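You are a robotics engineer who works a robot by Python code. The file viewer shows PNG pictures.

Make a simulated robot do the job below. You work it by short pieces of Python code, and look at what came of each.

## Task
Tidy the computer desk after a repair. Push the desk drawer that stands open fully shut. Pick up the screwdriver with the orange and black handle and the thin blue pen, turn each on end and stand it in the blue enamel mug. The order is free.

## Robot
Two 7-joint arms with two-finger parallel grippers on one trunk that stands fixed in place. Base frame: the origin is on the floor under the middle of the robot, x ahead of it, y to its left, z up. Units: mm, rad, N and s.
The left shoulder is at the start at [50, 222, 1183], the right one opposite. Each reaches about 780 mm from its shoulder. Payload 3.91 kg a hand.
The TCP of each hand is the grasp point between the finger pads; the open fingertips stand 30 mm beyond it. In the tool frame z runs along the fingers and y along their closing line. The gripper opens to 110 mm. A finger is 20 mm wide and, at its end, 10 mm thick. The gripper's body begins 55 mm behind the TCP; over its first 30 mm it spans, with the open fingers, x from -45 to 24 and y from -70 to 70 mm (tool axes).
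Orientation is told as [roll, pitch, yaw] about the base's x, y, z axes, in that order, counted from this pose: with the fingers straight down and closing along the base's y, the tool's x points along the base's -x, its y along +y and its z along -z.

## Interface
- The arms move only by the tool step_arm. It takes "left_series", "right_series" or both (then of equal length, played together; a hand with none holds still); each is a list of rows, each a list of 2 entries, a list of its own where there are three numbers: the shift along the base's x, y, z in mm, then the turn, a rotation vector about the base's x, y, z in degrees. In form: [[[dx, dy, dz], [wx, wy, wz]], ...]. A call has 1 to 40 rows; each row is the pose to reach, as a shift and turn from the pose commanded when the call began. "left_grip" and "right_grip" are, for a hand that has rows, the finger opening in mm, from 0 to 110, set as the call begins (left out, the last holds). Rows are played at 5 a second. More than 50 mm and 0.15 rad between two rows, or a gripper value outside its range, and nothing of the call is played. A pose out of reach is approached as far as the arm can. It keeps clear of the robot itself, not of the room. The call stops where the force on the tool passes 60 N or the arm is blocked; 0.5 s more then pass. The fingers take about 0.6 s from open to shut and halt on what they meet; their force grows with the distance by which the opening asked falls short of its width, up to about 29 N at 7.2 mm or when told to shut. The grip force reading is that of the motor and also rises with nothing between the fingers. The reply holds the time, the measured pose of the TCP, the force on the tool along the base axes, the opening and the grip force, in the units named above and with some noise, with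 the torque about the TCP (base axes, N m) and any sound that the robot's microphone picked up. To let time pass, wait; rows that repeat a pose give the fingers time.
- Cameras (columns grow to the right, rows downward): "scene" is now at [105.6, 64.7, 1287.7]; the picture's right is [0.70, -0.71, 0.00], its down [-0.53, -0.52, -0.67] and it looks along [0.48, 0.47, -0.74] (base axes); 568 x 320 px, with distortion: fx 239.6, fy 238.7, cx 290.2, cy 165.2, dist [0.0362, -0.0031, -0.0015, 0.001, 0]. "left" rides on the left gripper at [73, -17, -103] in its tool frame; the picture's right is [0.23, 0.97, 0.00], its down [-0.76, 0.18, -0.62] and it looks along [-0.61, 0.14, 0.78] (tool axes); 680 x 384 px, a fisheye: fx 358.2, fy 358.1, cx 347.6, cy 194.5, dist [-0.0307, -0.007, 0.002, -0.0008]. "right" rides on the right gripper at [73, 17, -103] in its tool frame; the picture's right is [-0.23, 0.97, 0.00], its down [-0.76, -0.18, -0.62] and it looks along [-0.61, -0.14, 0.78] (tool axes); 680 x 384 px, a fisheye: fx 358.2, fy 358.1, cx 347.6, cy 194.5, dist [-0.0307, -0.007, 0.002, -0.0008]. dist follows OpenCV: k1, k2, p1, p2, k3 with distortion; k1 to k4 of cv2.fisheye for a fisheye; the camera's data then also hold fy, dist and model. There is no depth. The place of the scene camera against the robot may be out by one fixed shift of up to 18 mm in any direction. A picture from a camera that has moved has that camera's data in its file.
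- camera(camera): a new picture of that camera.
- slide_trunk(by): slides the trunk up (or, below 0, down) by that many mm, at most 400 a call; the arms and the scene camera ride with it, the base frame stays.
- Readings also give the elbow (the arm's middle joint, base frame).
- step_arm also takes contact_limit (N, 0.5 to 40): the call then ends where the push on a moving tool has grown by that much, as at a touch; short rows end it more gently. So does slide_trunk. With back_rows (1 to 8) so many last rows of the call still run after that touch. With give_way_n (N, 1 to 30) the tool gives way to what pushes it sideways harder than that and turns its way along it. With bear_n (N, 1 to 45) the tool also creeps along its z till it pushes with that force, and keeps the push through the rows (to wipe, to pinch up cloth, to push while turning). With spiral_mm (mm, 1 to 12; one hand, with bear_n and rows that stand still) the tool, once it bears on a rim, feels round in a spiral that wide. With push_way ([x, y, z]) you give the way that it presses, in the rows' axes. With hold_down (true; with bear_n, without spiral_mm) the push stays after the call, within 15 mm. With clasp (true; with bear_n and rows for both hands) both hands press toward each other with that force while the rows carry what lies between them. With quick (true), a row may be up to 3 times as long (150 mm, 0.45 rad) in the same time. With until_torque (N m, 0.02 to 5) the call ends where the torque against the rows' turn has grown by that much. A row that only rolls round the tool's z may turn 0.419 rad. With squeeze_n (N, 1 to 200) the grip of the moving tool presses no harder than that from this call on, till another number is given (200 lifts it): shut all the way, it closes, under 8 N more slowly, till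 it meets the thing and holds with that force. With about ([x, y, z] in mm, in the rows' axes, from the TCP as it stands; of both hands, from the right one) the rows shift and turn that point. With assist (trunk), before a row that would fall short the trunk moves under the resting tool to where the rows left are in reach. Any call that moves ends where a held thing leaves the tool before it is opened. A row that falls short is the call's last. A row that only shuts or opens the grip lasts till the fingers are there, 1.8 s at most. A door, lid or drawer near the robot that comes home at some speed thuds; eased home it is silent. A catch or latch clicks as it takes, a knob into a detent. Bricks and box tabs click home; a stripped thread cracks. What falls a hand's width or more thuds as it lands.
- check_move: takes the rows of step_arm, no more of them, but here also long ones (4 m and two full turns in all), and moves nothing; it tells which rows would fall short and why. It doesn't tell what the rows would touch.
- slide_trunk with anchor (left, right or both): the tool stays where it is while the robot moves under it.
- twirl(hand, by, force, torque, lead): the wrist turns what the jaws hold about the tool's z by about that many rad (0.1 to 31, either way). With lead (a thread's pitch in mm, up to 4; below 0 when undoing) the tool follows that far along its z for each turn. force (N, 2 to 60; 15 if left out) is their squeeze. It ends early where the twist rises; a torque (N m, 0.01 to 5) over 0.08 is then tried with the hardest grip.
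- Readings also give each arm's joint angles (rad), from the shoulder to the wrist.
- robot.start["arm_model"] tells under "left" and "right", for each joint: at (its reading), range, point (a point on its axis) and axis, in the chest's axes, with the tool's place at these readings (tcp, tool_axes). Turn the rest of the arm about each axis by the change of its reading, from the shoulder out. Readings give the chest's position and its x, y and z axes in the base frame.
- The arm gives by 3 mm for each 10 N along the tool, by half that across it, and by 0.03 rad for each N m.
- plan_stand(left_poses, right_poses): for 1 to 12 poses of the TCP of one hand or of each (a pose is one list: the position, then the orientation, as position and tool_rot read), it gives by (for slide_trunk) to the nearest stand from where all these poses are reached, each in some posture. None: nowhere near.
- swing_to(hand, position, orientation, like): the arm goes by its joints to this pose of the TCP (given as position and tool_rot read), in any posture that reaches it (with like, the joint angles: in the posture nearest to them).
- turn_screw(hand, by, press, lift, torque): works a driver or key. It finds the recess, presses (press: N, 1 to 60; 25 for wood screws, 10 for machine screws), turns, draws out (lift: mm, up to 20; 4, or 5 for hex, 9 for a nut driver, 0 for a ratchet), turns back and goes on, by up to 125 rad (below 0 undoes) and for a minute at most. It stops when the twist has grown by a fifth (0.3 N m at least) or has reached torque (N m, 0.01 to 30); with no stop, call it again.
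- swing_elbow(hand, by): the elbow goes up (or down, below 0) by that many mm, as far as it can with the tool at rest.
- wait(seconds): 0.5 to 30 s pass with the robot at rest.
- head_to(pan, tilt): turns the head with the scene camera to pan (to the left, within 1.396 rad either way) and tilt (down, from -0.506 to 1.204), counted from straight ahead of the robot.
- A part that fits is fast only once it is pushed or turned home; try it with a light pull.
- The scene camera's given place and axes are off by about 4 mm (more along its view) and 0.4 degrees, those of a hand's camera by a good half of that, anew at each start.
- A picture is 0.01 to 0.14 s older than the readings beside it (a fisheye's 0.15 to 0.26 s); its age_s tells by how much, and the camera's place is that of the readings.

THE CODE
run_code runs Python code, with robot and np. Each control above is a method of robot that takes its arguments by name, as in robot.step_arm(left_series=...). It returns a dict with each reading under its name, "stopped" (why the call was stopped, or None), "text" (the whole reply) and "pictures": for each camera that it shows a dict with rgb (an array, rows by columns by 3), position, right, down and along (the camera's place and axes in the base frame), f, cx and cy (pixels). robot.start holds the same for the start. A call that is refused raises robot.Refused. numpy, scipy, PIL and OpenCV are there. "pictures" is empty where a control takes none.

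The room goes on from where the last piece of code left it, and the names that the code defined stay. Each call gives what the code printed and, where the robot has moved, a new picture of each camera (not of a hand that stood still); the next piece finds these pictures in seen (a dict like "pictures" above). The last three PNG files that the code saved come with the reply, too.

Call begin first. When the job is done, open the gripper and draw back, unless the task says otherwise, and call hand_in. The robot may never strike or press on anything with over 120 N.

Request:
begin()

```text
The code runs in /workdir/runs/start0.
t: 0.0
left_position: [281.5, 403.8, 1133.6]
left_tool_rot: [-0.002, -0.002, 0.003]
left_wrist_force: [0.0, 0.1, -0.5]
left_moment: [0.0, 0.0, 0.02]
left_opening: 109.9
left_grasp_force: 0.0
left_joint angles: [0.569, 1.92, -0.25, 2.101, 2.002, -1.705, 0.422]
left_elbow: [11.9, 503.9, 1274.5]
right_position: [339.5, 33.5, 1127.4]
right_tool_rot: [0.0, 0.0, 0.0]
right_wrist_force: [-0.4, 0.0, 0.6]
right_moment: [-0.01, 0.0, -0.03]
right_opening: 110.0
right_grasp_force: 0.1
right_joint angles: [2.039, 0.175, -1.607, 1.738, -1.108, 1.541, -1.595]
right_elbow: [313.4, -256.3, 1314.5]
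trunk travel left (down, up): [-425.0, 57.0]
chest position: [0.5, 0.1, 1182.7]
chest axes: [[1.0, 0.0002, 0.0], [-0.0002, 1.0, 0.0], [0.0, 0.0, 1.0]]
head pan, tilt: [0.778, 0.831]
at 0 s; pictures: scene, right, left
```

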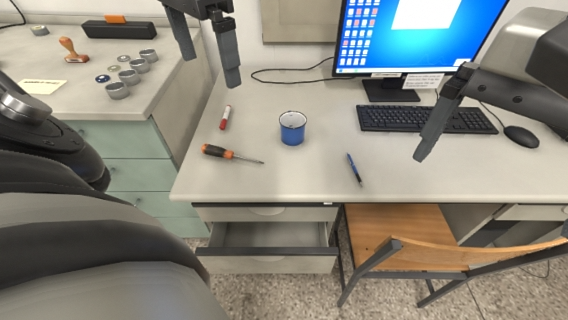

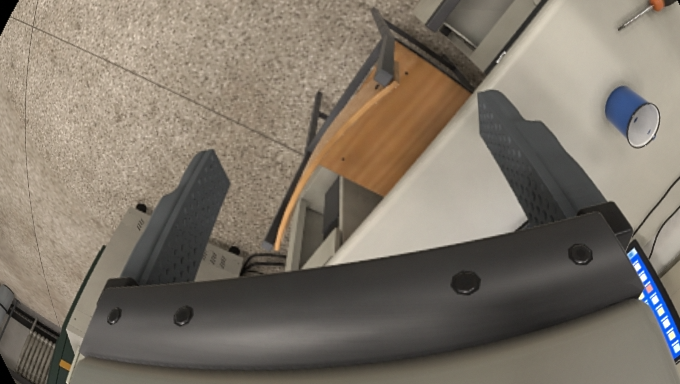

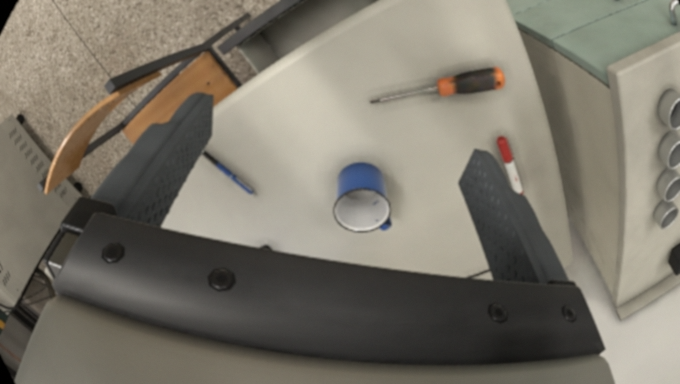

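```python
import cv2, json
from PIL import Image
print(robot.start.keys())
for k,p in robot.start['pictures'].items():
    print(k,{a:(b if a!='rgb' else b.shape) for a,b in p.items()})
print(robot.start['arm_model'])
print(robot.start['text'])
def up(p,name,s=3,box=None):
    im=p['rgb'] if isinstance(p,dict) else p
    if box: im=im[box[1]:box[3],box[0]:box[2]]
    im=cv2.resize(np.ascontiguousarray(im),None,fx=s,fy=s,interpolation=cv2.INTER_CUBIC)
    Image.fromarray(im).save(name)
P0=robot.start['pictures']
up(P0['scene'],'a.png',3)
up(P0['left'],'b.png',2)
up(P0['right'],'c.png',2)
```

```text
dict_keys(['stopped', 'text', 't', 'left_position', 'left_tool_rot', 'left_wrist_force', 'left_moment', 'left_opening', 'left_grasp_force', 'left_joint angles', 'left_elbow', 'right_position', 'right_tool_rot', 'right_wrist_force', 'right_moment', 'right_opening', 'right_grasp_force', 'right_joint angles', 'right_elbow', 'trunk travel left (down, up)', 'chest position', 'chest axes', 'head pan, tilt', 'pictures', 'arm_model'])
scene {'position': array([ 105.6,   64.7, 1287.7]), 'right': array([ 0.702 , -0.7122,  0.    ]), 'down': array([-0.5256, -0.5181, -0.6748]), 'along': array([ 0.4806,  0.4736, -0.738 ]), 'f': 239.6, 'cx': 290.2, 'cy': 165.2, 'fy': 238.7, 'dist': array([ 0.0362, -0.0031, -0.0015,  0.001 ,  0.    ]), 'model': 'radial', 'age_s': 0.099, 'rgb': (320, 568, 3)}
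right {'position': array([ 268.1,   50.2, 1227.8]), 'right': array([2.276e-01, 9.738e-01, 9.000e-04]), 'down': array([ 0.762 , -0.1787,  0.6225]), 'along': array([ 0.6063, -0.1409, -0.7826]), 'f': 358.2, 'cx': 347.6, 'cy': 194.5, 'fy': 358.1, 'dist': array([-0.0307, -0.007 ,  0.002 , -0.0008]), 'model': 'fisheye', 'age_s': 0.155, 'rgb': (384, 680, 3)}
left {'position': array([ 207.7,  386.4, 1234.9]), 'right': array([-0.2289,  0.9734, -0.0032]), 'down': array([0.7603, 0.1809, 0.6239]), 'along': array([ 0.6079,  0.1405, -0.7815]), 'f': 358.2, 'cx': 347.6, 'cy': 194.5, 'fy': 358.1, 'dist': array([-0.0307, -0.007 ,  0.002 , -0.0008]), 'model': 'fisheye', 'age_s': 0.231, 'rgb': (384, 680, 3)}
{'left': {'at': [0.56845, 1.91951, -0.24906, 2.10173, 2.00172, -1.70536, 0.42167], 'range': [[-1.15192, 2.96706], [-0.40143, 2.56563], [-2.56563, 2.56563], [0.03491, 2.51327], [-2.86234, 2.86234], [-2.00713, 2.00713], [-3.00197, 3.00197]], 'point': [[50.0, 157.8, 0.0], [50.0, 222.2, 0.0], [33.6, 306.1, 25.7], [14.1, 503.6, 92.2], [103.9, 483.5, 113.0], [281.1, 404.5, 139.6], [281.2, 404.5, 84.6]], 'axis': [[0.0, -1.0, 0.0], [0.8428, 0.0, 0.5383], [0.1839, -0.9398, -0.288], [0.2826, 0.3311, -0.9003], [-0.905, 0.4033, -0.1357], [-0.4071, -0.9134, 0.0002], [-0.0014, 0.0009, 1.0]], 'slides': [False, False, False, False, False, False, False], 'tcp': [281.3, 404.4, -50.4], 'tool_axes': [[-1.0, -0.0025, -0.0014], [-0.0025, 1.0, -0.0009], [0.0014, -0.0009, -1.0]]}, 'right': {'at': [2.03924, 0.17541, -1.60815, 1.73748, -1.10863, 1.5413, -1.59506], 'range': [[-1.15192, 2.96706], [-0.40143, 2.56563], [-2.56563, 2.56563], [0.03491, 2.51327], [-2.86234, 2.86234], [-2.00713, 2.00713], [-3.00197, 3.00197]], 'point': [[50.0, -157.8, 0.0], [50.0, -222.2, 0.0], [128.4, -237.8, 39.7], [314.9, -254.5, 133.2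], [335.1, -162.6, 139.4], [339.8, 33.1, 133.7], [339.8, 33.2, 78.7]], 'axis': [[0.0, -1.0, 0.0], [0.4514, 0.0, -0.8923], [0.8786, -0.1745, 0.4445], [-0.4453, 0.0368, 0.8946], [0.0242, 0.9993, -0.0291], [-0.9997, 0.0242, -0.0001], [0.0002, 0.0004, -1.0]], 'slides': [False, False, False, False, False, False, False], 'tcp': [339.8, 33.2, -56.3], 'tool_axes': [[-1.0, -0.0001, -0.0002], [-0.0001, 1.0, 0.0004], [0.0002, 0.0004, -1.0]]}}
t: 0.0
left_position: [281.5, 403.8, 1133.6]
left_tool_rot: [-0.002, -0.002, 0.003]
left_wrist_force: [0.0, 0.1, -0.5]
left_moment: [0.0, 0.0, 0.02]
left_opening: 109.9
left_grasp_force: 0.0
left_joint angles: [0.569, 1.92, -0.25, 2.101, 2.002, -1.705, 0.422]
left_elbow: [11.9, 503.9, 1274.5]
right_position: [339.5, 33.5, 1127.4]
right_tool_rot: [0.0, 0.0, 0.0]
right_wrist_force: [-0.4, 0.0, 0.6]
right_moment: [-0.01, 0.0, -0.03]
right_opening: 110.0
right_grasp_force: 0.1
right_joint angles: [2.039, 0.175, -1.607, 1.738, -1.108, 1.541, -1.595]
right_elbow: [313.4, -256.3, 1314.5]
trunk travel left (down, up): [-425.0, 57.0]
chest position: [0.5, 0.1, 1182.7]
chest axes: [[1.0, 0.0002, 0.0], [-0.0002, 1.0, 0.0], [0.0, 0.0, 1.0]]
head pan, tilt: [0.778, 0.831]
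at 0 s; pictures: a.png, b.png, c.png
```

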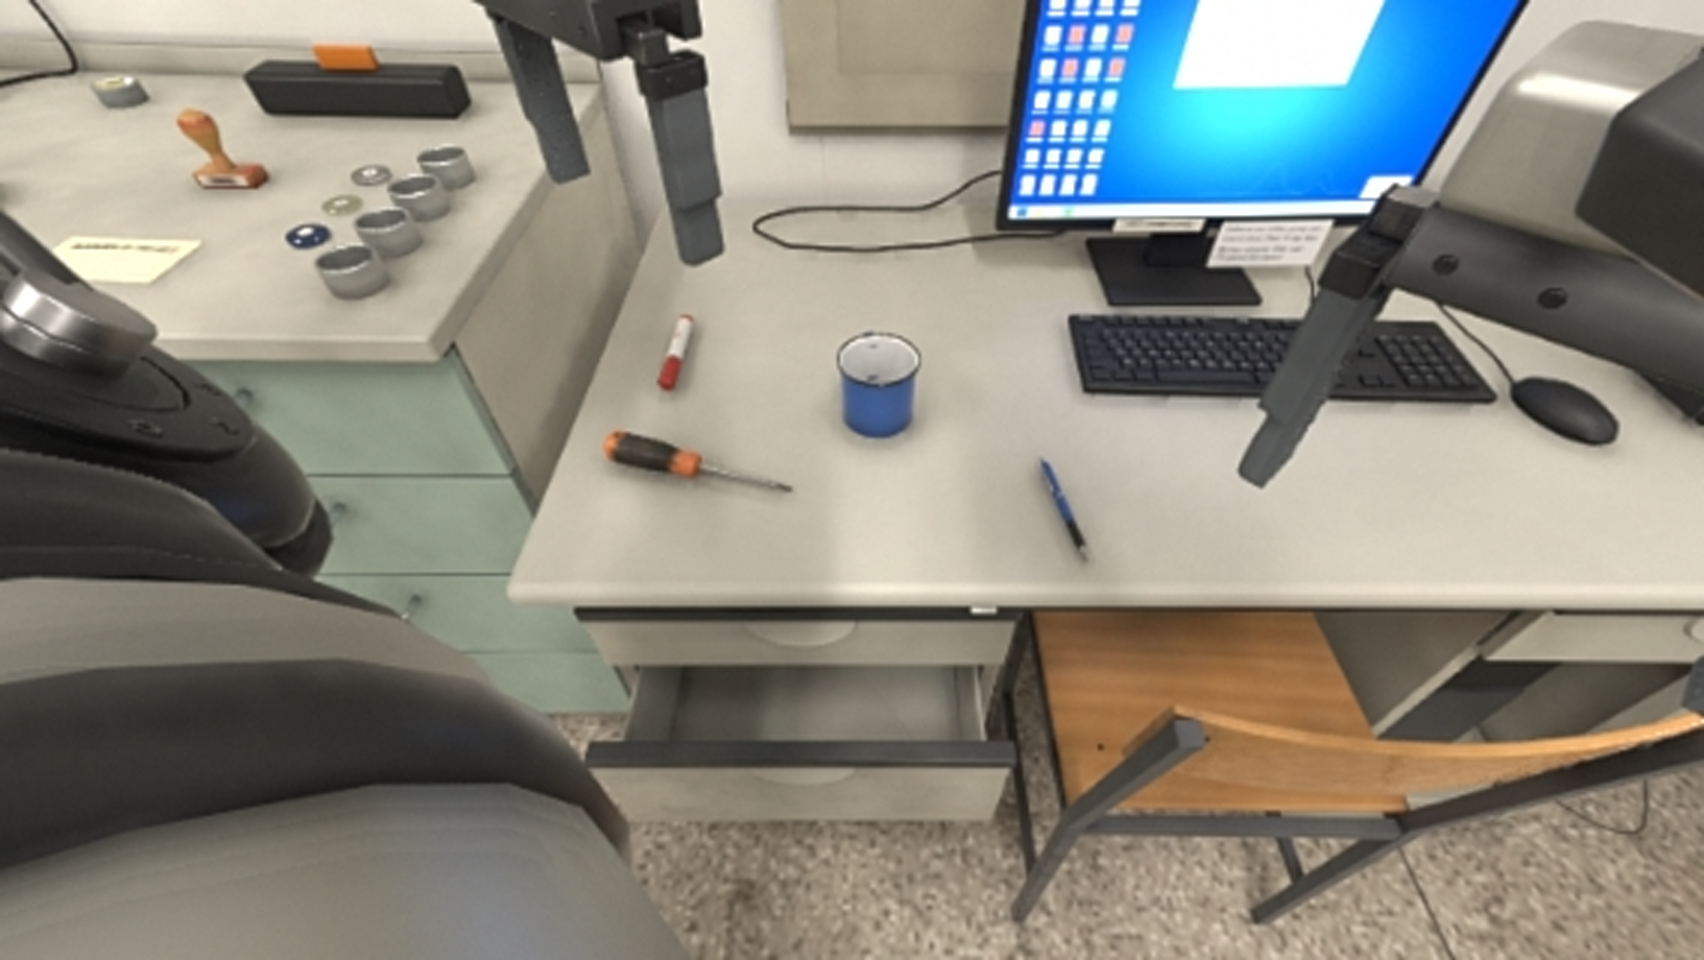

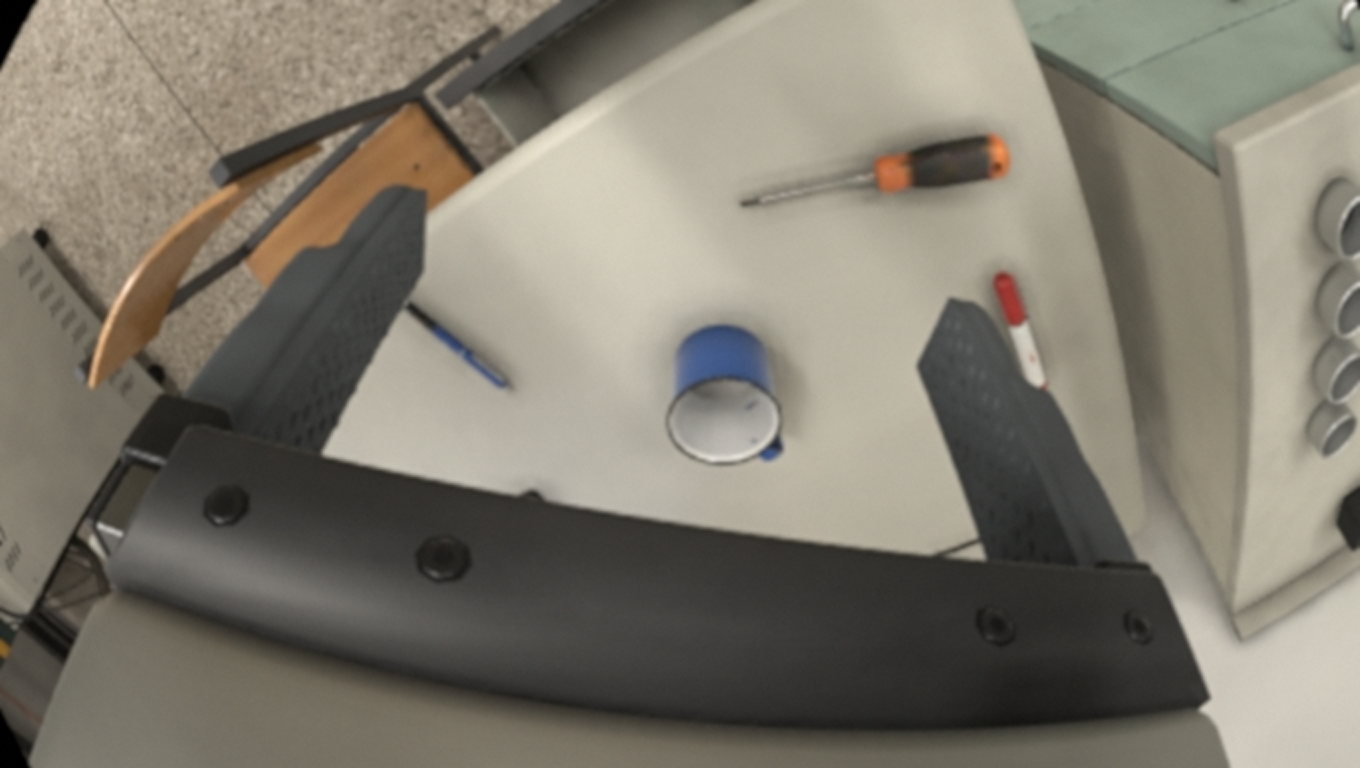

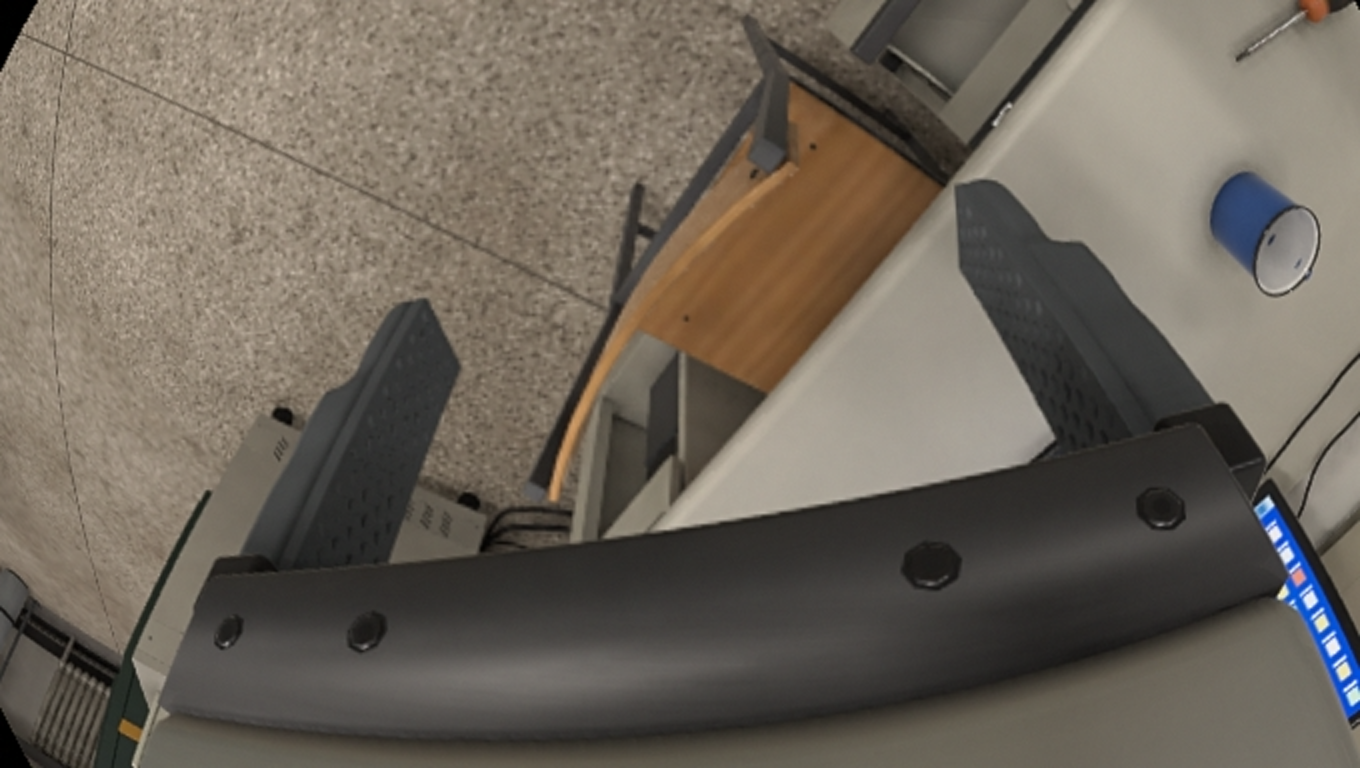

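```python
from scipy.spatial.transform import Rotation as Rot
np.set_printoptions(precision=1,suppress=True)
def K(p): return np.array([[p['f'],0,p['cx']],[0,p.get('fy',p['f']),p['cy']],[0,0,1.]])
def RC(p): return np.stack([p['right'],p['down'],p['along']],1)
def ray(p,u,v):
    pt=np.array([[[u,v]]],float)
    if p['model']=='fisheye': n=cv2.fisheye.undistortPoints(pt,K(p),np.array(p['dist'],float).reshape(4,1))[0,0]
    else: n=cv2.undistortPoints(pt,K(p),np.array(p['dist'],float))[0,0]
    d=RC(p)@np.array([n[0],n[1],1.]); return np.array(p['position'],float),d/np.linalg.norm(d)
def onz(p,u,v,z):
    o,d=ray(p,u,v); return o+d*(z-o[2])/d[2]
def onplane(p,u,v,pt,n):
    o,d=ray(p,u,v); n=np.array(n,float); return o+d*((np.array(pt)-o)@n)/(d@n)
def tri(*obs):
    A=np.zeros((3,3));b=np.zeros(3);rs=[]
    for p,u,v in obs:
        o,d=ray(p,u,v);M=np.eye(3)-np.outer(d,d);A+=M;b+=M@o;rs.append((o,M))
    x=np.linalg.solve(A,b)
    return x,np.array([np.linalg.norm(M@(x-o)) for o,M in rs])
def proj(p,X):
    X=np.atleast_2d(np.array(X,float)); c=(X-p['position'])@RC(p)
    if p['model']=='fisheye':
        r=np.hypot(c[:,0],c[:,1]); th=np.arctan2(r,c[:,2]); k=p['dist']
        td=th*(1+k[0]*th**2+k[1]*th**4+k[2]*th**6+k[3]*th**8)
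        return np.stack([p['cx']+p['f']*td*c[:,0]/np.maximum(r,1e-9),p['cy']+p['fy']*td*c[:,1]/np.maximum(r,1e-9)],1)
    uv,_=cv2.projectPoints(c.reshape(-1,1,3),np.zeros(3),np.zeros(3),K(p),np.array(p['dist'],float)); return uv[:,0]
def px(u,v,s,box=(0,0)): return ((u+.5)/s-.5+box[0],(v+.5)/s-.5+box[1])
S,L,R=P0['scene'],P0['left'],P0['right']
print('sd tip',tri((S,*px(792,489,3)),(L,*px(741,204,2)),(R,*px(1237,59,2))))
print('sd butt',tri((S,*px(605,445,3)),(L,*px(1009,156,2))))
print('sd neck',tri((S,*px(700,466,3)),(L,*px(877,176,2)),(R,*px(1306,12,2))))
print('mug top',tri((S,*px(879,359,3)),(L,*px(724,420,2)),(R,*px(1287,250,2))))
print('pen end',tri((S,*px(1044,460,3)),(L,*px(510,388,2))))
print('marker',tri((S,*px(665,388,3)),(L,*px(1003,274,2))))
print('drawer corner front right',tri((S,*px(1014,765,3)),(L,*px(438,98,2)),(R,*px(850,48,2))))
print('chair top',tri((S,*px(1187,735,3)),(L,*px(222,172,2)),(R,*px(767,155,2))))
print('label',tri((S,*px(984,610,3)),(R,*px(1003,114,2))))
```

```text
sd tip (array([402.7, 465.5, 758.2]), array([3.4, 1.7, 2.4]))
sd butt (array([301.9, 638.8, 775.2]), array([4., 4.]))
sd neck (array([354.5, 553.3, 762.7]), array([3.2, 1.2, 2.4]))
mug top (array([546.7, 487. , 829.4]), array([2.7, 0.3, 2.5]))
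pen end (array([616. , 313.8, 756. ]), array([0.2, 0.2]))
marker (array([398.2, 678.7, 770.9]), array([1., 1.]))
drawer corner front right (array([429.4, 168.4, 540.5]), array([4.9, 7.5, 3.8]))
chair top (array([431.2,  60.1, 783.1]), array([3.7, 2.1, 1.8]))
label (array([462.2, 261.4, 692.9]), array([0.8, 0.8]))
at 0 s; pictures: none, as the robot has not moved
```

```python
def ortho(p,z,x0,x1,y0,y1,s=1.0,name=None,grid=50):
    # image: up = +x, left = +y
    xs=np.arange(x1,x0,-1/s); ys=np.arange(y1,y0,-1/s)
    X,Y=np.meshgrid(xs,ys,indexing='ij')
    pts=np.stack([X.ravel(),Y.ravel(),np.full(X.size,z)],1)
    uv=proj(p,pts).astype(np.float32).reshape(X.shape+(2,))
    im=cv2.remap(p['rgb'],uv[...,0],uv[...,1],cv2.INTER_CUBIC)
    if grid:
        ov=im.copy()
        for x in np.arange(np.ceil(x0/grid)*grid,x1,grid):
            r=int(round((x1-x)*s)); cv2.line(ov,(0,r),(im.shape[1],r),(255,255,0),1); cv2.putText(im,str(int(x)),(2,r-2),0,0.4,(255,0,0),1);cv2.putText(ov,str(int(x)),(2,r-2),0,0.4,(255,0,0),1)
        for y in np.arange(np.ceil(y0/grid)*grid,y1,grid):
            c=int(round((y1-y)*s)); cv2.line(ov,(c,0),(c,im.shape[0]),(255,255,0),1); cv2.putText(im,str(int(y)),(c+2,12),0,0.4,(255,0,0),1);cv2.putText(ov,str(int(y)),(c+2,12),0,0.4,(255,0,0),1)
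        im=cv2.addWeighted(im,.7,ov,.3,0)
    if name: Image.fromarray(im).save(name)
    return im
ortho(S,752,100,900,0,900,1.2,'a.png'); ortho(L,752,100,900,0,900,1.2,'b.png')
for nm,(u,v) in dict(deskFL=(510,592),deskF2=(1100,598),deskF3=(1600,600),backL=(665,205),pentip=(1087,560),penend=(1044,460)).items():
    print(nm,onz(S,*px(u,v,3),750))
for z in (520,540,560):
  for nm,(u,v) in dict(dFL=(587,766),dFR=(1014,765),dBL=(590,743),dBR=(1012,742)).items():
    print(z,nm,onz(S,*px(u,v,3),z))
```

```text
deskFL [144.9 558.9 750. ]
deskF2 [511.1 177.8 750. ]
deskF3 [ 811.5 -126.8  750. ]
backL [ 673.8 1086.4  750. ]
pentip [539.5 209.8 750. ]
penend [621.5 316.6 750. ]
520 dFL [112.2 498.9 520. ]
520 dFR [433.5 173.4 520. ]
520 dBL [127.6 519.3 520. ]
520 dBR [452.5 190.3 520. ]
540 dFL [112.  487.6 540. ]
540 dFR [425.  170.6 540. ]
540 dBL [127.1 507.4 540. ]
540 dBR [443.5 187.1 540. ]
560 dFL [111.8 476.3 560. ]
560 dFR [416.4 167.8 560. ]
560 dBL [126.5 495.6 560. ]
560 dBR [434.5 183.8 560. ]
at 0 s; pictures: a.png, b.png
```

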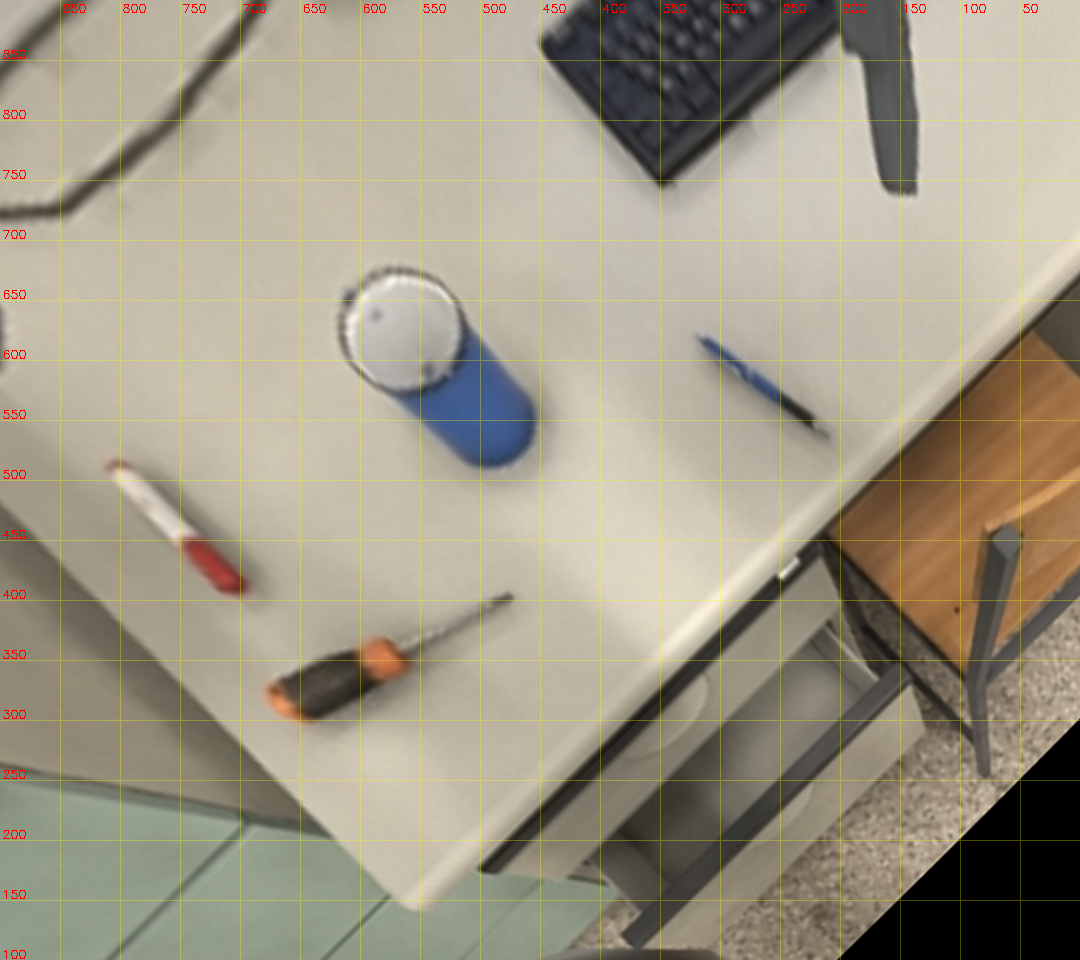

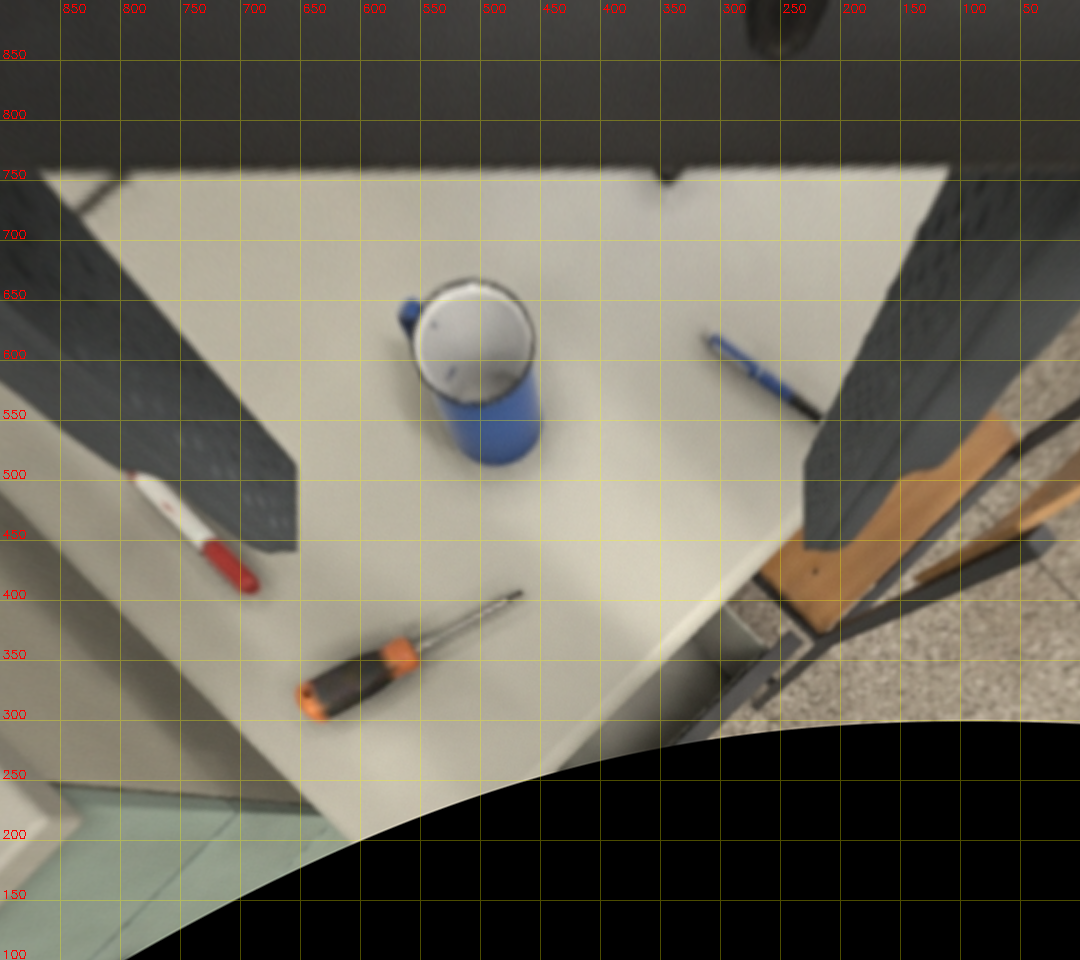

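```python
R0=np.diag([-1.,1,-1])
def rpy2R(r): return Rot.from_euler('xyz',r).as_matrix()@R0
def R2rpy(Rm): return Rot.from_matrix(Rm@R0.T).as_euler('xyz')
def frame(z,x):
    z=np.array(z,float);z/=np.linalg.norm(z);x=np.array(x,float);x-=z*(x@z);x/=np.linalg.norm(x);return np.stack([x,np.cross(z,x),z],1)
ST=dict(robot.start)
def upd(r):
    for k,v in r.items():
        if k not in('pictures',): ST[k]=v
    return r
def pose(h): return np.array(ST[h+'_position'],float),rpy2R(ST[h+'_tool_rot'])
def brief(r,h='left'):
    print('t',r.get('t'),'stopped',r.get('stopped'),'|',*[f"{k[len(h)+1:]}={r[k]}" for k in r if k.startswith(h+'_')],'chest',r.get('chest position'))
    extra=[l for l in r['text'].split('\n') if not l.startswith(('left_','right_','t:','chest','trunk travel','head pan'))]
    if extra: print('   ',extra)
def rows_to(h,p,Rm=None,step=30,astep=0.1,n=None,p0=None,Rs=None):
    pc,Rc=pose(h)
    if p0 is not None: pc=p0
    if Rs is not None: Rc=Rs
    d=np.array(p,float)-pc
    w=Rot.from_matrix(Rm@Rc.T).as_rotvec() if Rm is not None else np.zeros(3)
    if n is None: n=int(max(1,np.ceil(np.linalg.norm(d)/step),np.ceil(np.linalg.norm(w)/astep)))
    return [[(d*i/n).tolist(),np.degrees(w*i/n).tolist()] for i in range(1,n+1)]
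def go(h,p,Rm=None,grip=None,step=30,astep=0.1,hold=0,quiet=False,**kw):
    rows=rows_to(h,p,Rm,step,astep); rows+= [rows[-1]]*hold
    assert len(rows)<=40,len(rows)
    a={h+'_series':rows}
    if grip is not None: a[h+'_grip']=grip
    r=upd(robot.step_arm(**a,**kw))
    if not quiet: brief(r,h)
    return r
def rel(h,d,w=(0,0,0),n=None,step=30,grip=None,hold=0,quiet=False,**kw):
    d=np.array(d,float);w=np.array(w,float)
    if n is None: n=int(max(1,np.ceil(np.linalg.norm(d)/step),np.ceil(np.linalg.norm(w)/6)))
    rows=[[(d*i/n).tolist(),(w*i/n).tolist()] for i in range(1,n+1)]; rows+=[rows[-1]]*hold
    a={h+'_series':rows}
    if grip is not None: a[h+'_grip']=grip
    r=upd(robot.step_arm(**a,**kw))
    if not quiet: brief(r,h)
    return r
def chk(h,way):
    pc,Rc=pose(h); rows=[]
    for p,Rm in way:
        rows.append([(np.array(p,float)-pc).tolist(),np.degrees(Rot.from_matrix(Rm@Rc.T).as_rotvec()).tolist()])
    r=robot.check_move(**{h+'_series':rows}); print(r['text']); return r
def cam(c): return robot.camera(camera=c)['pictures'][c]
print('cabinet corner',tri((S,*px(436,345,3)),(L,*px(1228,143,2))))
r=upd(robot.head_to(pan=1.39,tilt=0.9)); H1=cam('scene'); up(H1,'a.png',2)
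r=upd(robot.head_to(pan=0.0,tilt=1.1)); H2=cam('scene'); up(H2,'b.png',2)
r=upd(robot.head_to(pan=0.778,tilt=1.1)); H3=cam('scene'); up(H3,'c.png',3)
```

```text
cabinet corner (array([213.3, 699.6, 911. ]), array([0.6, 0.6]))
at 5 s; pictures: scene, a.png, b.png, c.png
```

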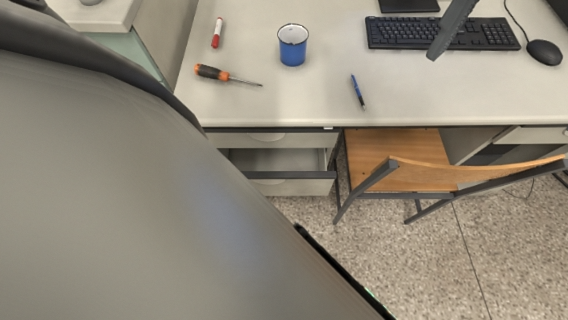

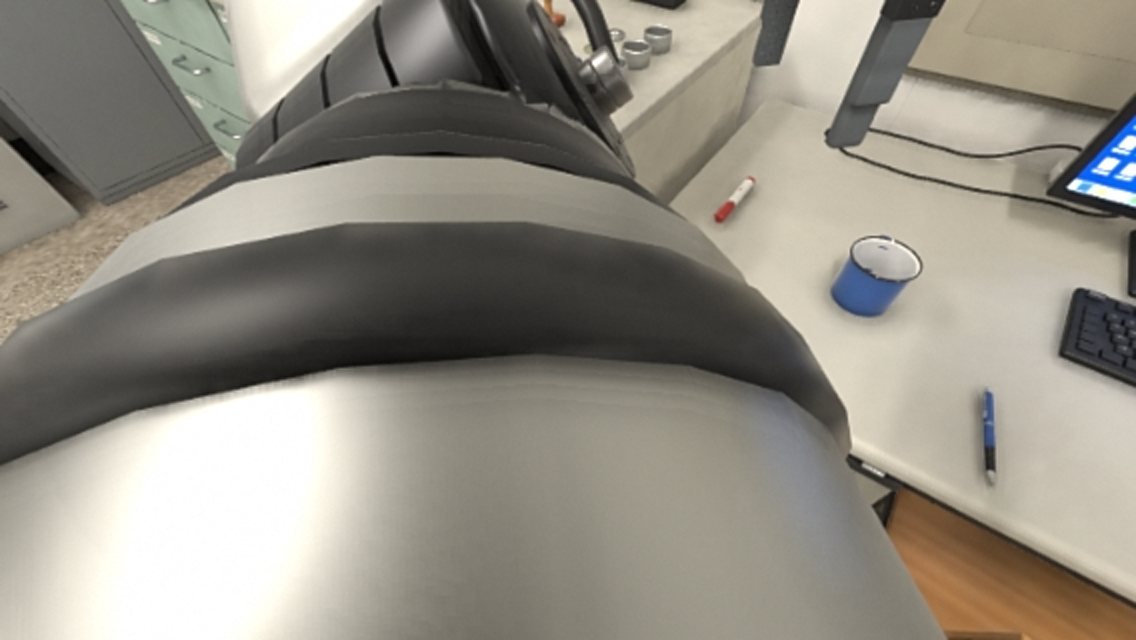

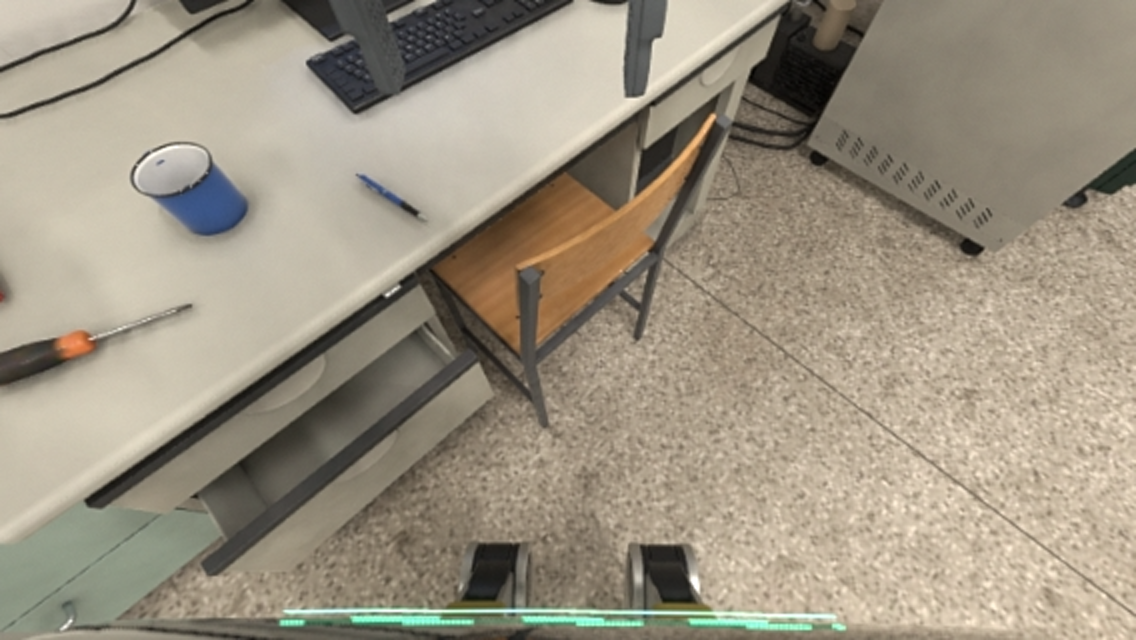

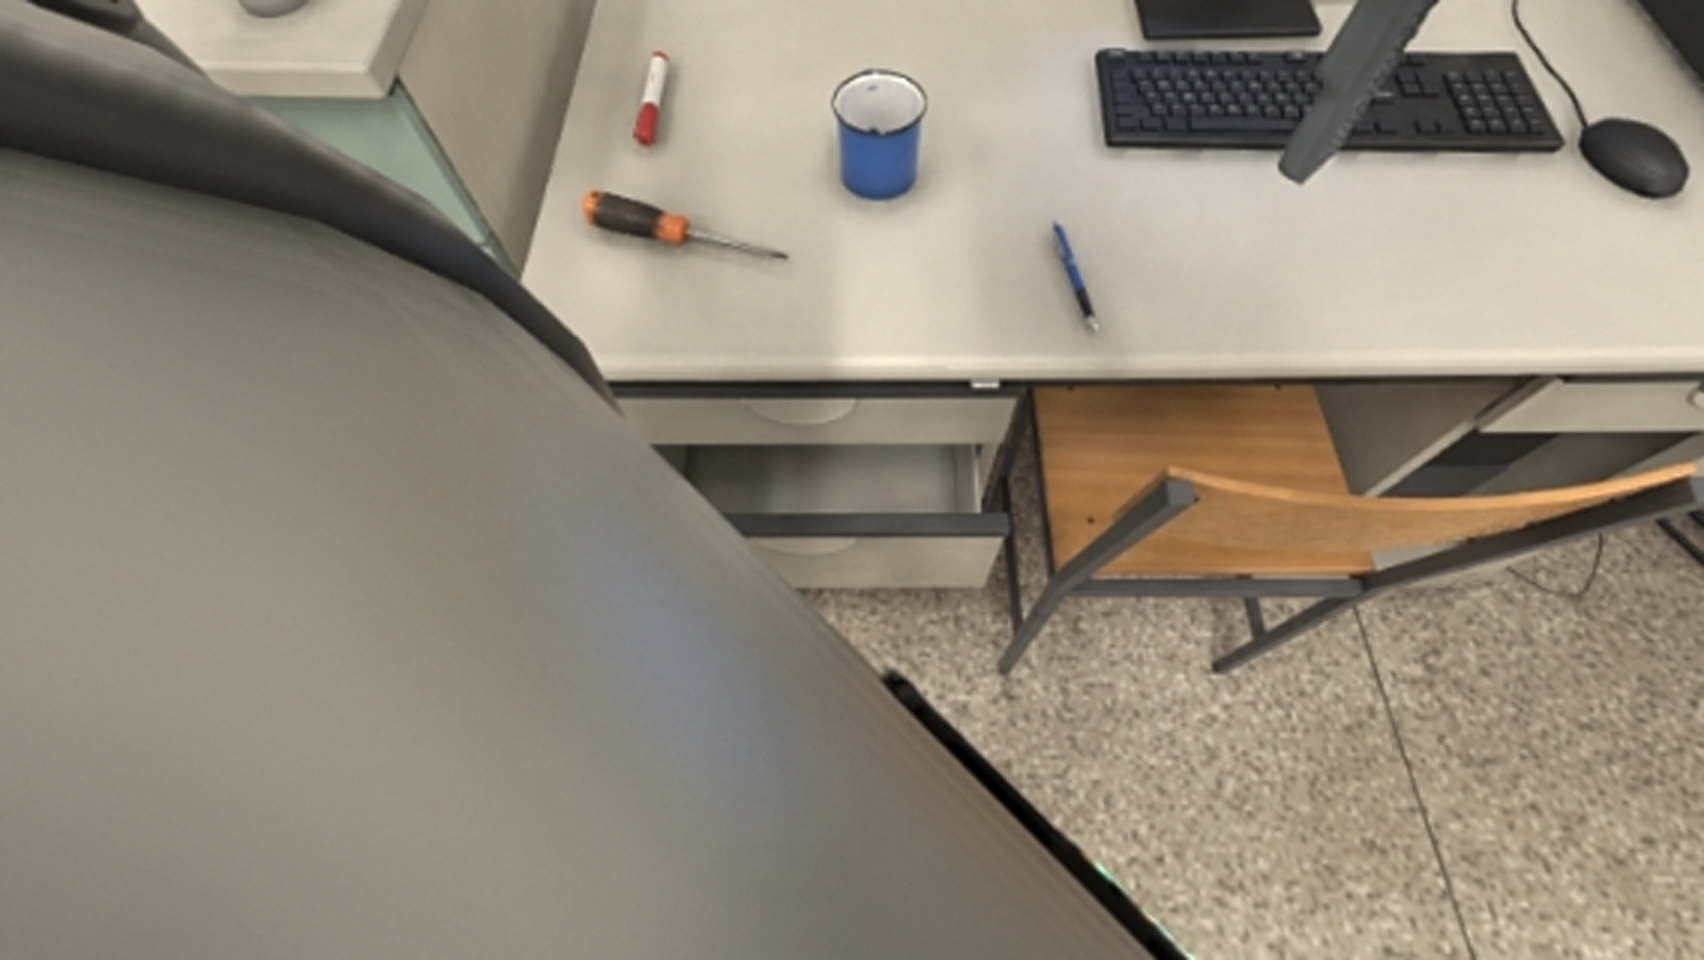

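```python
N=np.array([0.712,0.702,0]);N/=np.linalg.norm(N);T=np.array([-N[1],N[0],0]);Z=np.array([0,0,1.])
def D(n,t,z): return N*n+T*t+Z*z
def iD(p): return np.array([p@N,p@T,p[2]])
def push_R(a):
    a=np.radians(a); return frame(N*np.cos(a)-Z*np.sin(a),-N*np.sin(a)-Z*np.cos(a))
for a in (30,45,55):
  Rp=push_R(a)
  ps=[list(D(n,46,490)-30*Rp[:,2])+list(R2rpy(Rp)) for n in (390,450,530)]
  print(a,robot.plan_stand(left_poses=ps)['text'],'|',robot.plan_stand(right_poses=ps)['text'])
Rp=push_R(50)
r=chk('left',[(D(400,60,1000),push_R(80)),(D(360,46,800),push_R(60)),(D(360,46,650),Rp),(D(360,46,515),Rp),(D(510,46,515),Rp)])
print(r.keys())
```

```text
30 by: None | by: None
45 by: None | by: None
55 by: None | by: None
left hand would fall short: row 1, 2, 3, 4, 5 (row 1: joint 4 at its end (1 is at the shoulder); short by 44.0 mm and 0.227 rad; another posture of the arm reaches the last pose; with assist the robot looks for a place from which the rows are in reach)
dict_keys(['stopped', 'text', 'left hand would fall short', 'pictures'])
at 5 s; pictures: scene
```

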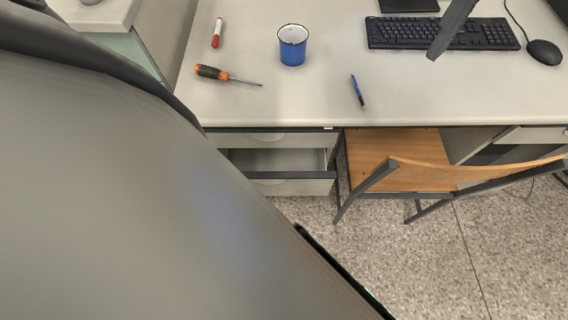

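```python
def ps_(h,poses):
    r=robot.plan_stand(**{h+'_poses':[list(map(float,p))+list(map(float,R2rpy(Rm))) for p,Rm in poses]}); return r['by']
for a in (45,60,75):
  Rp=push_R(a)
  for t in (-40,46,130):
    print(a,t,[ps_('left',[(D(n,t,500)-30*Rp[:,2],Rp)]) for n in (390,420,470,530)],[ps_('right',[(D(n,t,500)-30*Rp[:,2],Rp)]) for n in (390,530)])
```

```text
45 -40 [None, None, -100.0, -200.0] [None, None]
45 46 [None, None, -100.0, -100.0] [None, None]
45 130 [-100.0, -100.0, -100.0, -100.0] [None, None]
60 -40 [-100.0, -100.0, -100.0, -200.0] [-300.0, None]
60 46 [None, -100.0, -100.0, -100.0] [None, None]
60 130 [-100.0, -100.0, -100.0, -100.0] [None, None]
75 -40 [-100.0, -100.0, -100.0, -200.0] [None, None]
75 46 [-100.0, -100.0, -100.0, -100.0] [None, None]
75 130 [-100.0, -100.0, -100.0, -100.0] [None, None]
at 5 s; pictures: scene
```

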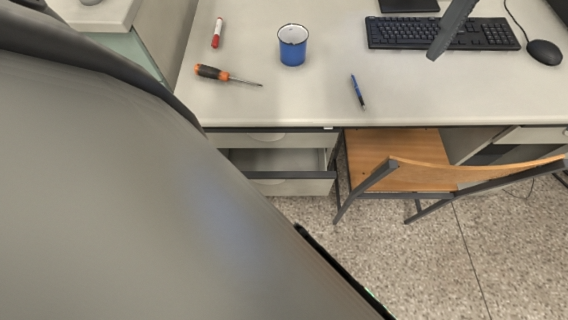

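```python
from scipy.optimize import least_squares
AM=robot.start['arm_model']
def fk(h,q,cz=None):
    m=AM[h]; 
    if cz is None: cz=ST['chest position'][2]
    Rm=np.eye(3); t=np.zeros(3); pts=[]
    for i in range(7):
        p=np.array(m['point'][i]); a=np.array(m['axis'][i]); a=a/np.linalg.norm(a)
        pts.append(Rm@p+t)
        Ri=Rot.from_rotvec(a*(q[i]-m['at'][i])).as_matrix()
        t=t+Rm@(p-Ri@p); Rm=Rm@Ri
    o=np.array([0,0,cz])
    return Rm@np.array(m['tcp'])+t+o, Rm@np.array(m['tool_axes']).T, np.array(pts)+o
def ik(h,p,Rm,q0,cz=None,w=0.02):
    rg=np.array(AM[h]['range']); lo,hi=rg[:,0]+0.05,rg[:,1]-0.05
    q0=np.clip(q0,lo+1e-3,hi-1e-3)
    def f(q):
        a,b,_=fk(h,q,cz); return np.r_[(a-p)/100,Rot.from_matrix(b@Rm.T).as_rotvec()*2,w*(q-q0)]
    s=least_squares(f,q0,bounds=(lo,hi)); e=f(s.x)
    return s.x,np.linalg.norm(e[:3])*100,np.linalg.norm(e[3:6])/2
def iks(h,p,Rm,cz=None,n=30,seed=0):
    rg=np.array(AM[h]['range']); rs=np.random.RandomState(seed); out=[]
    for i in range(n):
        q,e,ea=ik(h,p,Rm,rs.uniform(rg[:,0],rg[:,1]),cz,w=0.003)
        if e<1.5 and ea<0.02: out.append(q)
    return out
def showq(h,q,cz=None):
    a,b,pts=fk(h,q,cz); print(np.array2string(q,precision=2),'elbow',pts[3],'(ntz)',iD(pts[3]),'wrist',pts[5],iD(pts[5]))
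print(fk('left',ST['left_joint angles'])[0],pose('left')[0])
q=np.array(ST['left_joint angles'])
for cz,n,z,a in [(1183,430,1000,90),(1083,400,880,80),(1083,385,750,70),(1083,385,620,55),(1083,390,500,45),(1083,450,500,45),(1083,525,500,45)]:
    Rp=push_R(a); q,e,ea=ik('left',D(n,110,z)-30*Rp[:,2],Rp,q,cz); print(cz,n,z,a,round(e,1),round(ea,3),end=' '); showq('left',q,cz)
```

```text
[ 281.3  404.6 1132.4] [ 281.5  403.8 1133.6]
1183 430 1000 90 0.0 0.0 [ 0.61  2.15 -0.72  2.43  1.87 -1.21  1.22] elbow [ -25.   478.8 1315.4] (ntz) [ 318.3  358.5 1315.4] wrist [ 229.1  380.2 1220. ] [ 430.1  109.9 1220. ]
1083 400 880 80 32.3 0.153 [ 0.59  2.11 -0.75  2.46  1.77 -1.18  1.29] elbow [ -16.2  484.2 1209.3] (ntz) [ 328.4  356.2 1209.3] wrist [ 227.2  371.8 1102.1] [ 422.9  105.2 1102.1]
1083 385 750 70 46.0 0.136 [ 0.3   1.69 -1.13  2.46  0.7  -1.07  1.91] elbow [  52.9  519.8 1102.4] (ntz) [ 402.6  333.  1102.4] wrist [192.3 330.9 934.4] [369.3 100.7 934.4]
1083 385 620 55 0.0 0.0 [ 0.01  1.21 -1.36  2.24 -0.26 -1.43  2.32] elbow [ 55.4 494.3 960.9] (ntz) [386.5 313.1 960.9] wrist [107.1 260.1 800.3] [258.9 110.  800.3]
1083 390 500 45 0.0 0.0 [-0.01  0.85 -1.43  1.64 -0.51 -1.36  2.49] elbow [ 50.9 431.7 870.7] (ntz) [339.3 271.7 870.7] wrist [ 89.7 243.  655.6] [234.5 110.  655.6]
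1083 450 500 45 0.0 0.0 [ 0.06  0.91 -1.39  1.58 -0.44 -1.22  2.45] elbow [ 66.3 445.8 886.2] (ntz) [360.2 270.8 886.2] wrist [132.4 285.1 655.6] [294.5 110.  655.6]
1083 525 500 45 0.0 0.0 [ 0.16  0.96 -1.36  1.46 -0.36 -1.03  2.4 ] elbow [ 84.5 454.7 899.3] (ntz) [379.4 264.4 899.3] wrist [185.8 337.7 655.6] [369.5 110.  655.6]
at 5 s; pictures: none, as the robot has not moved
```

```python
def tipP(n,t,z,a):
    Rp=push_R(a); return D(n,t,z)-30*Rp[:,2],Rp
way=[tipP(475,110,1000,90),tipP(475,110,880,85),tipP(420,110,780,78),tipP(395,110,680,68),tipP(385,110,600,58)]
r=chk('left',way)
r=upd(robot.head_to(pan=0.778,tilt=0.9))
r=go('left',*way[0]); A1=cam('left')
r=go('left',*way[1]); A2=cam('left')
up(A1,'a.png',2);up(A2,'b.png',2)
```

```text
every row is in reach
t 7.9 stopped None | position=[259.5, 412.5, 1025.7] tool_rot=[0.001, 0.004, 0.781] wrist_force=[0.5, 0.3, 0.2] moment=[0.0, 0.0, -0.01] opening=109.9 grasp_force=0.2 joint angles=[0.579, 2.049, -0.707, 2.262, 1.845, -1.272, 1.14] elbow=[-7.9, 490.3, 1294.8] chest [0.5, 0.1, 1182.7]
    ["left joints allow a turn about the tool's z of: [4.189, -2.269]"]
t 9.3 stopped None | position=[261.0, 409.5, 911.8] tool_rot=[0.004, -0.087, 0.78] wrist_force=[1.1, 0.3, 0.2] moment=[0.01, 0.02, 0.03] opening=109.9 grasp_force=0.0 joint angles=[0.398, 1.868, -0.916, 2.292, 1.347, -1.004, 1.401] elbow=[34.1, 508.8, 1255.5] chest [0.4, 0.0, 1182.7]
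    ["left joints allow a turn about the tool's z of: [4.363, -1.571]"]
at 9 s; pictures: scene, left, a.png, b.png
```

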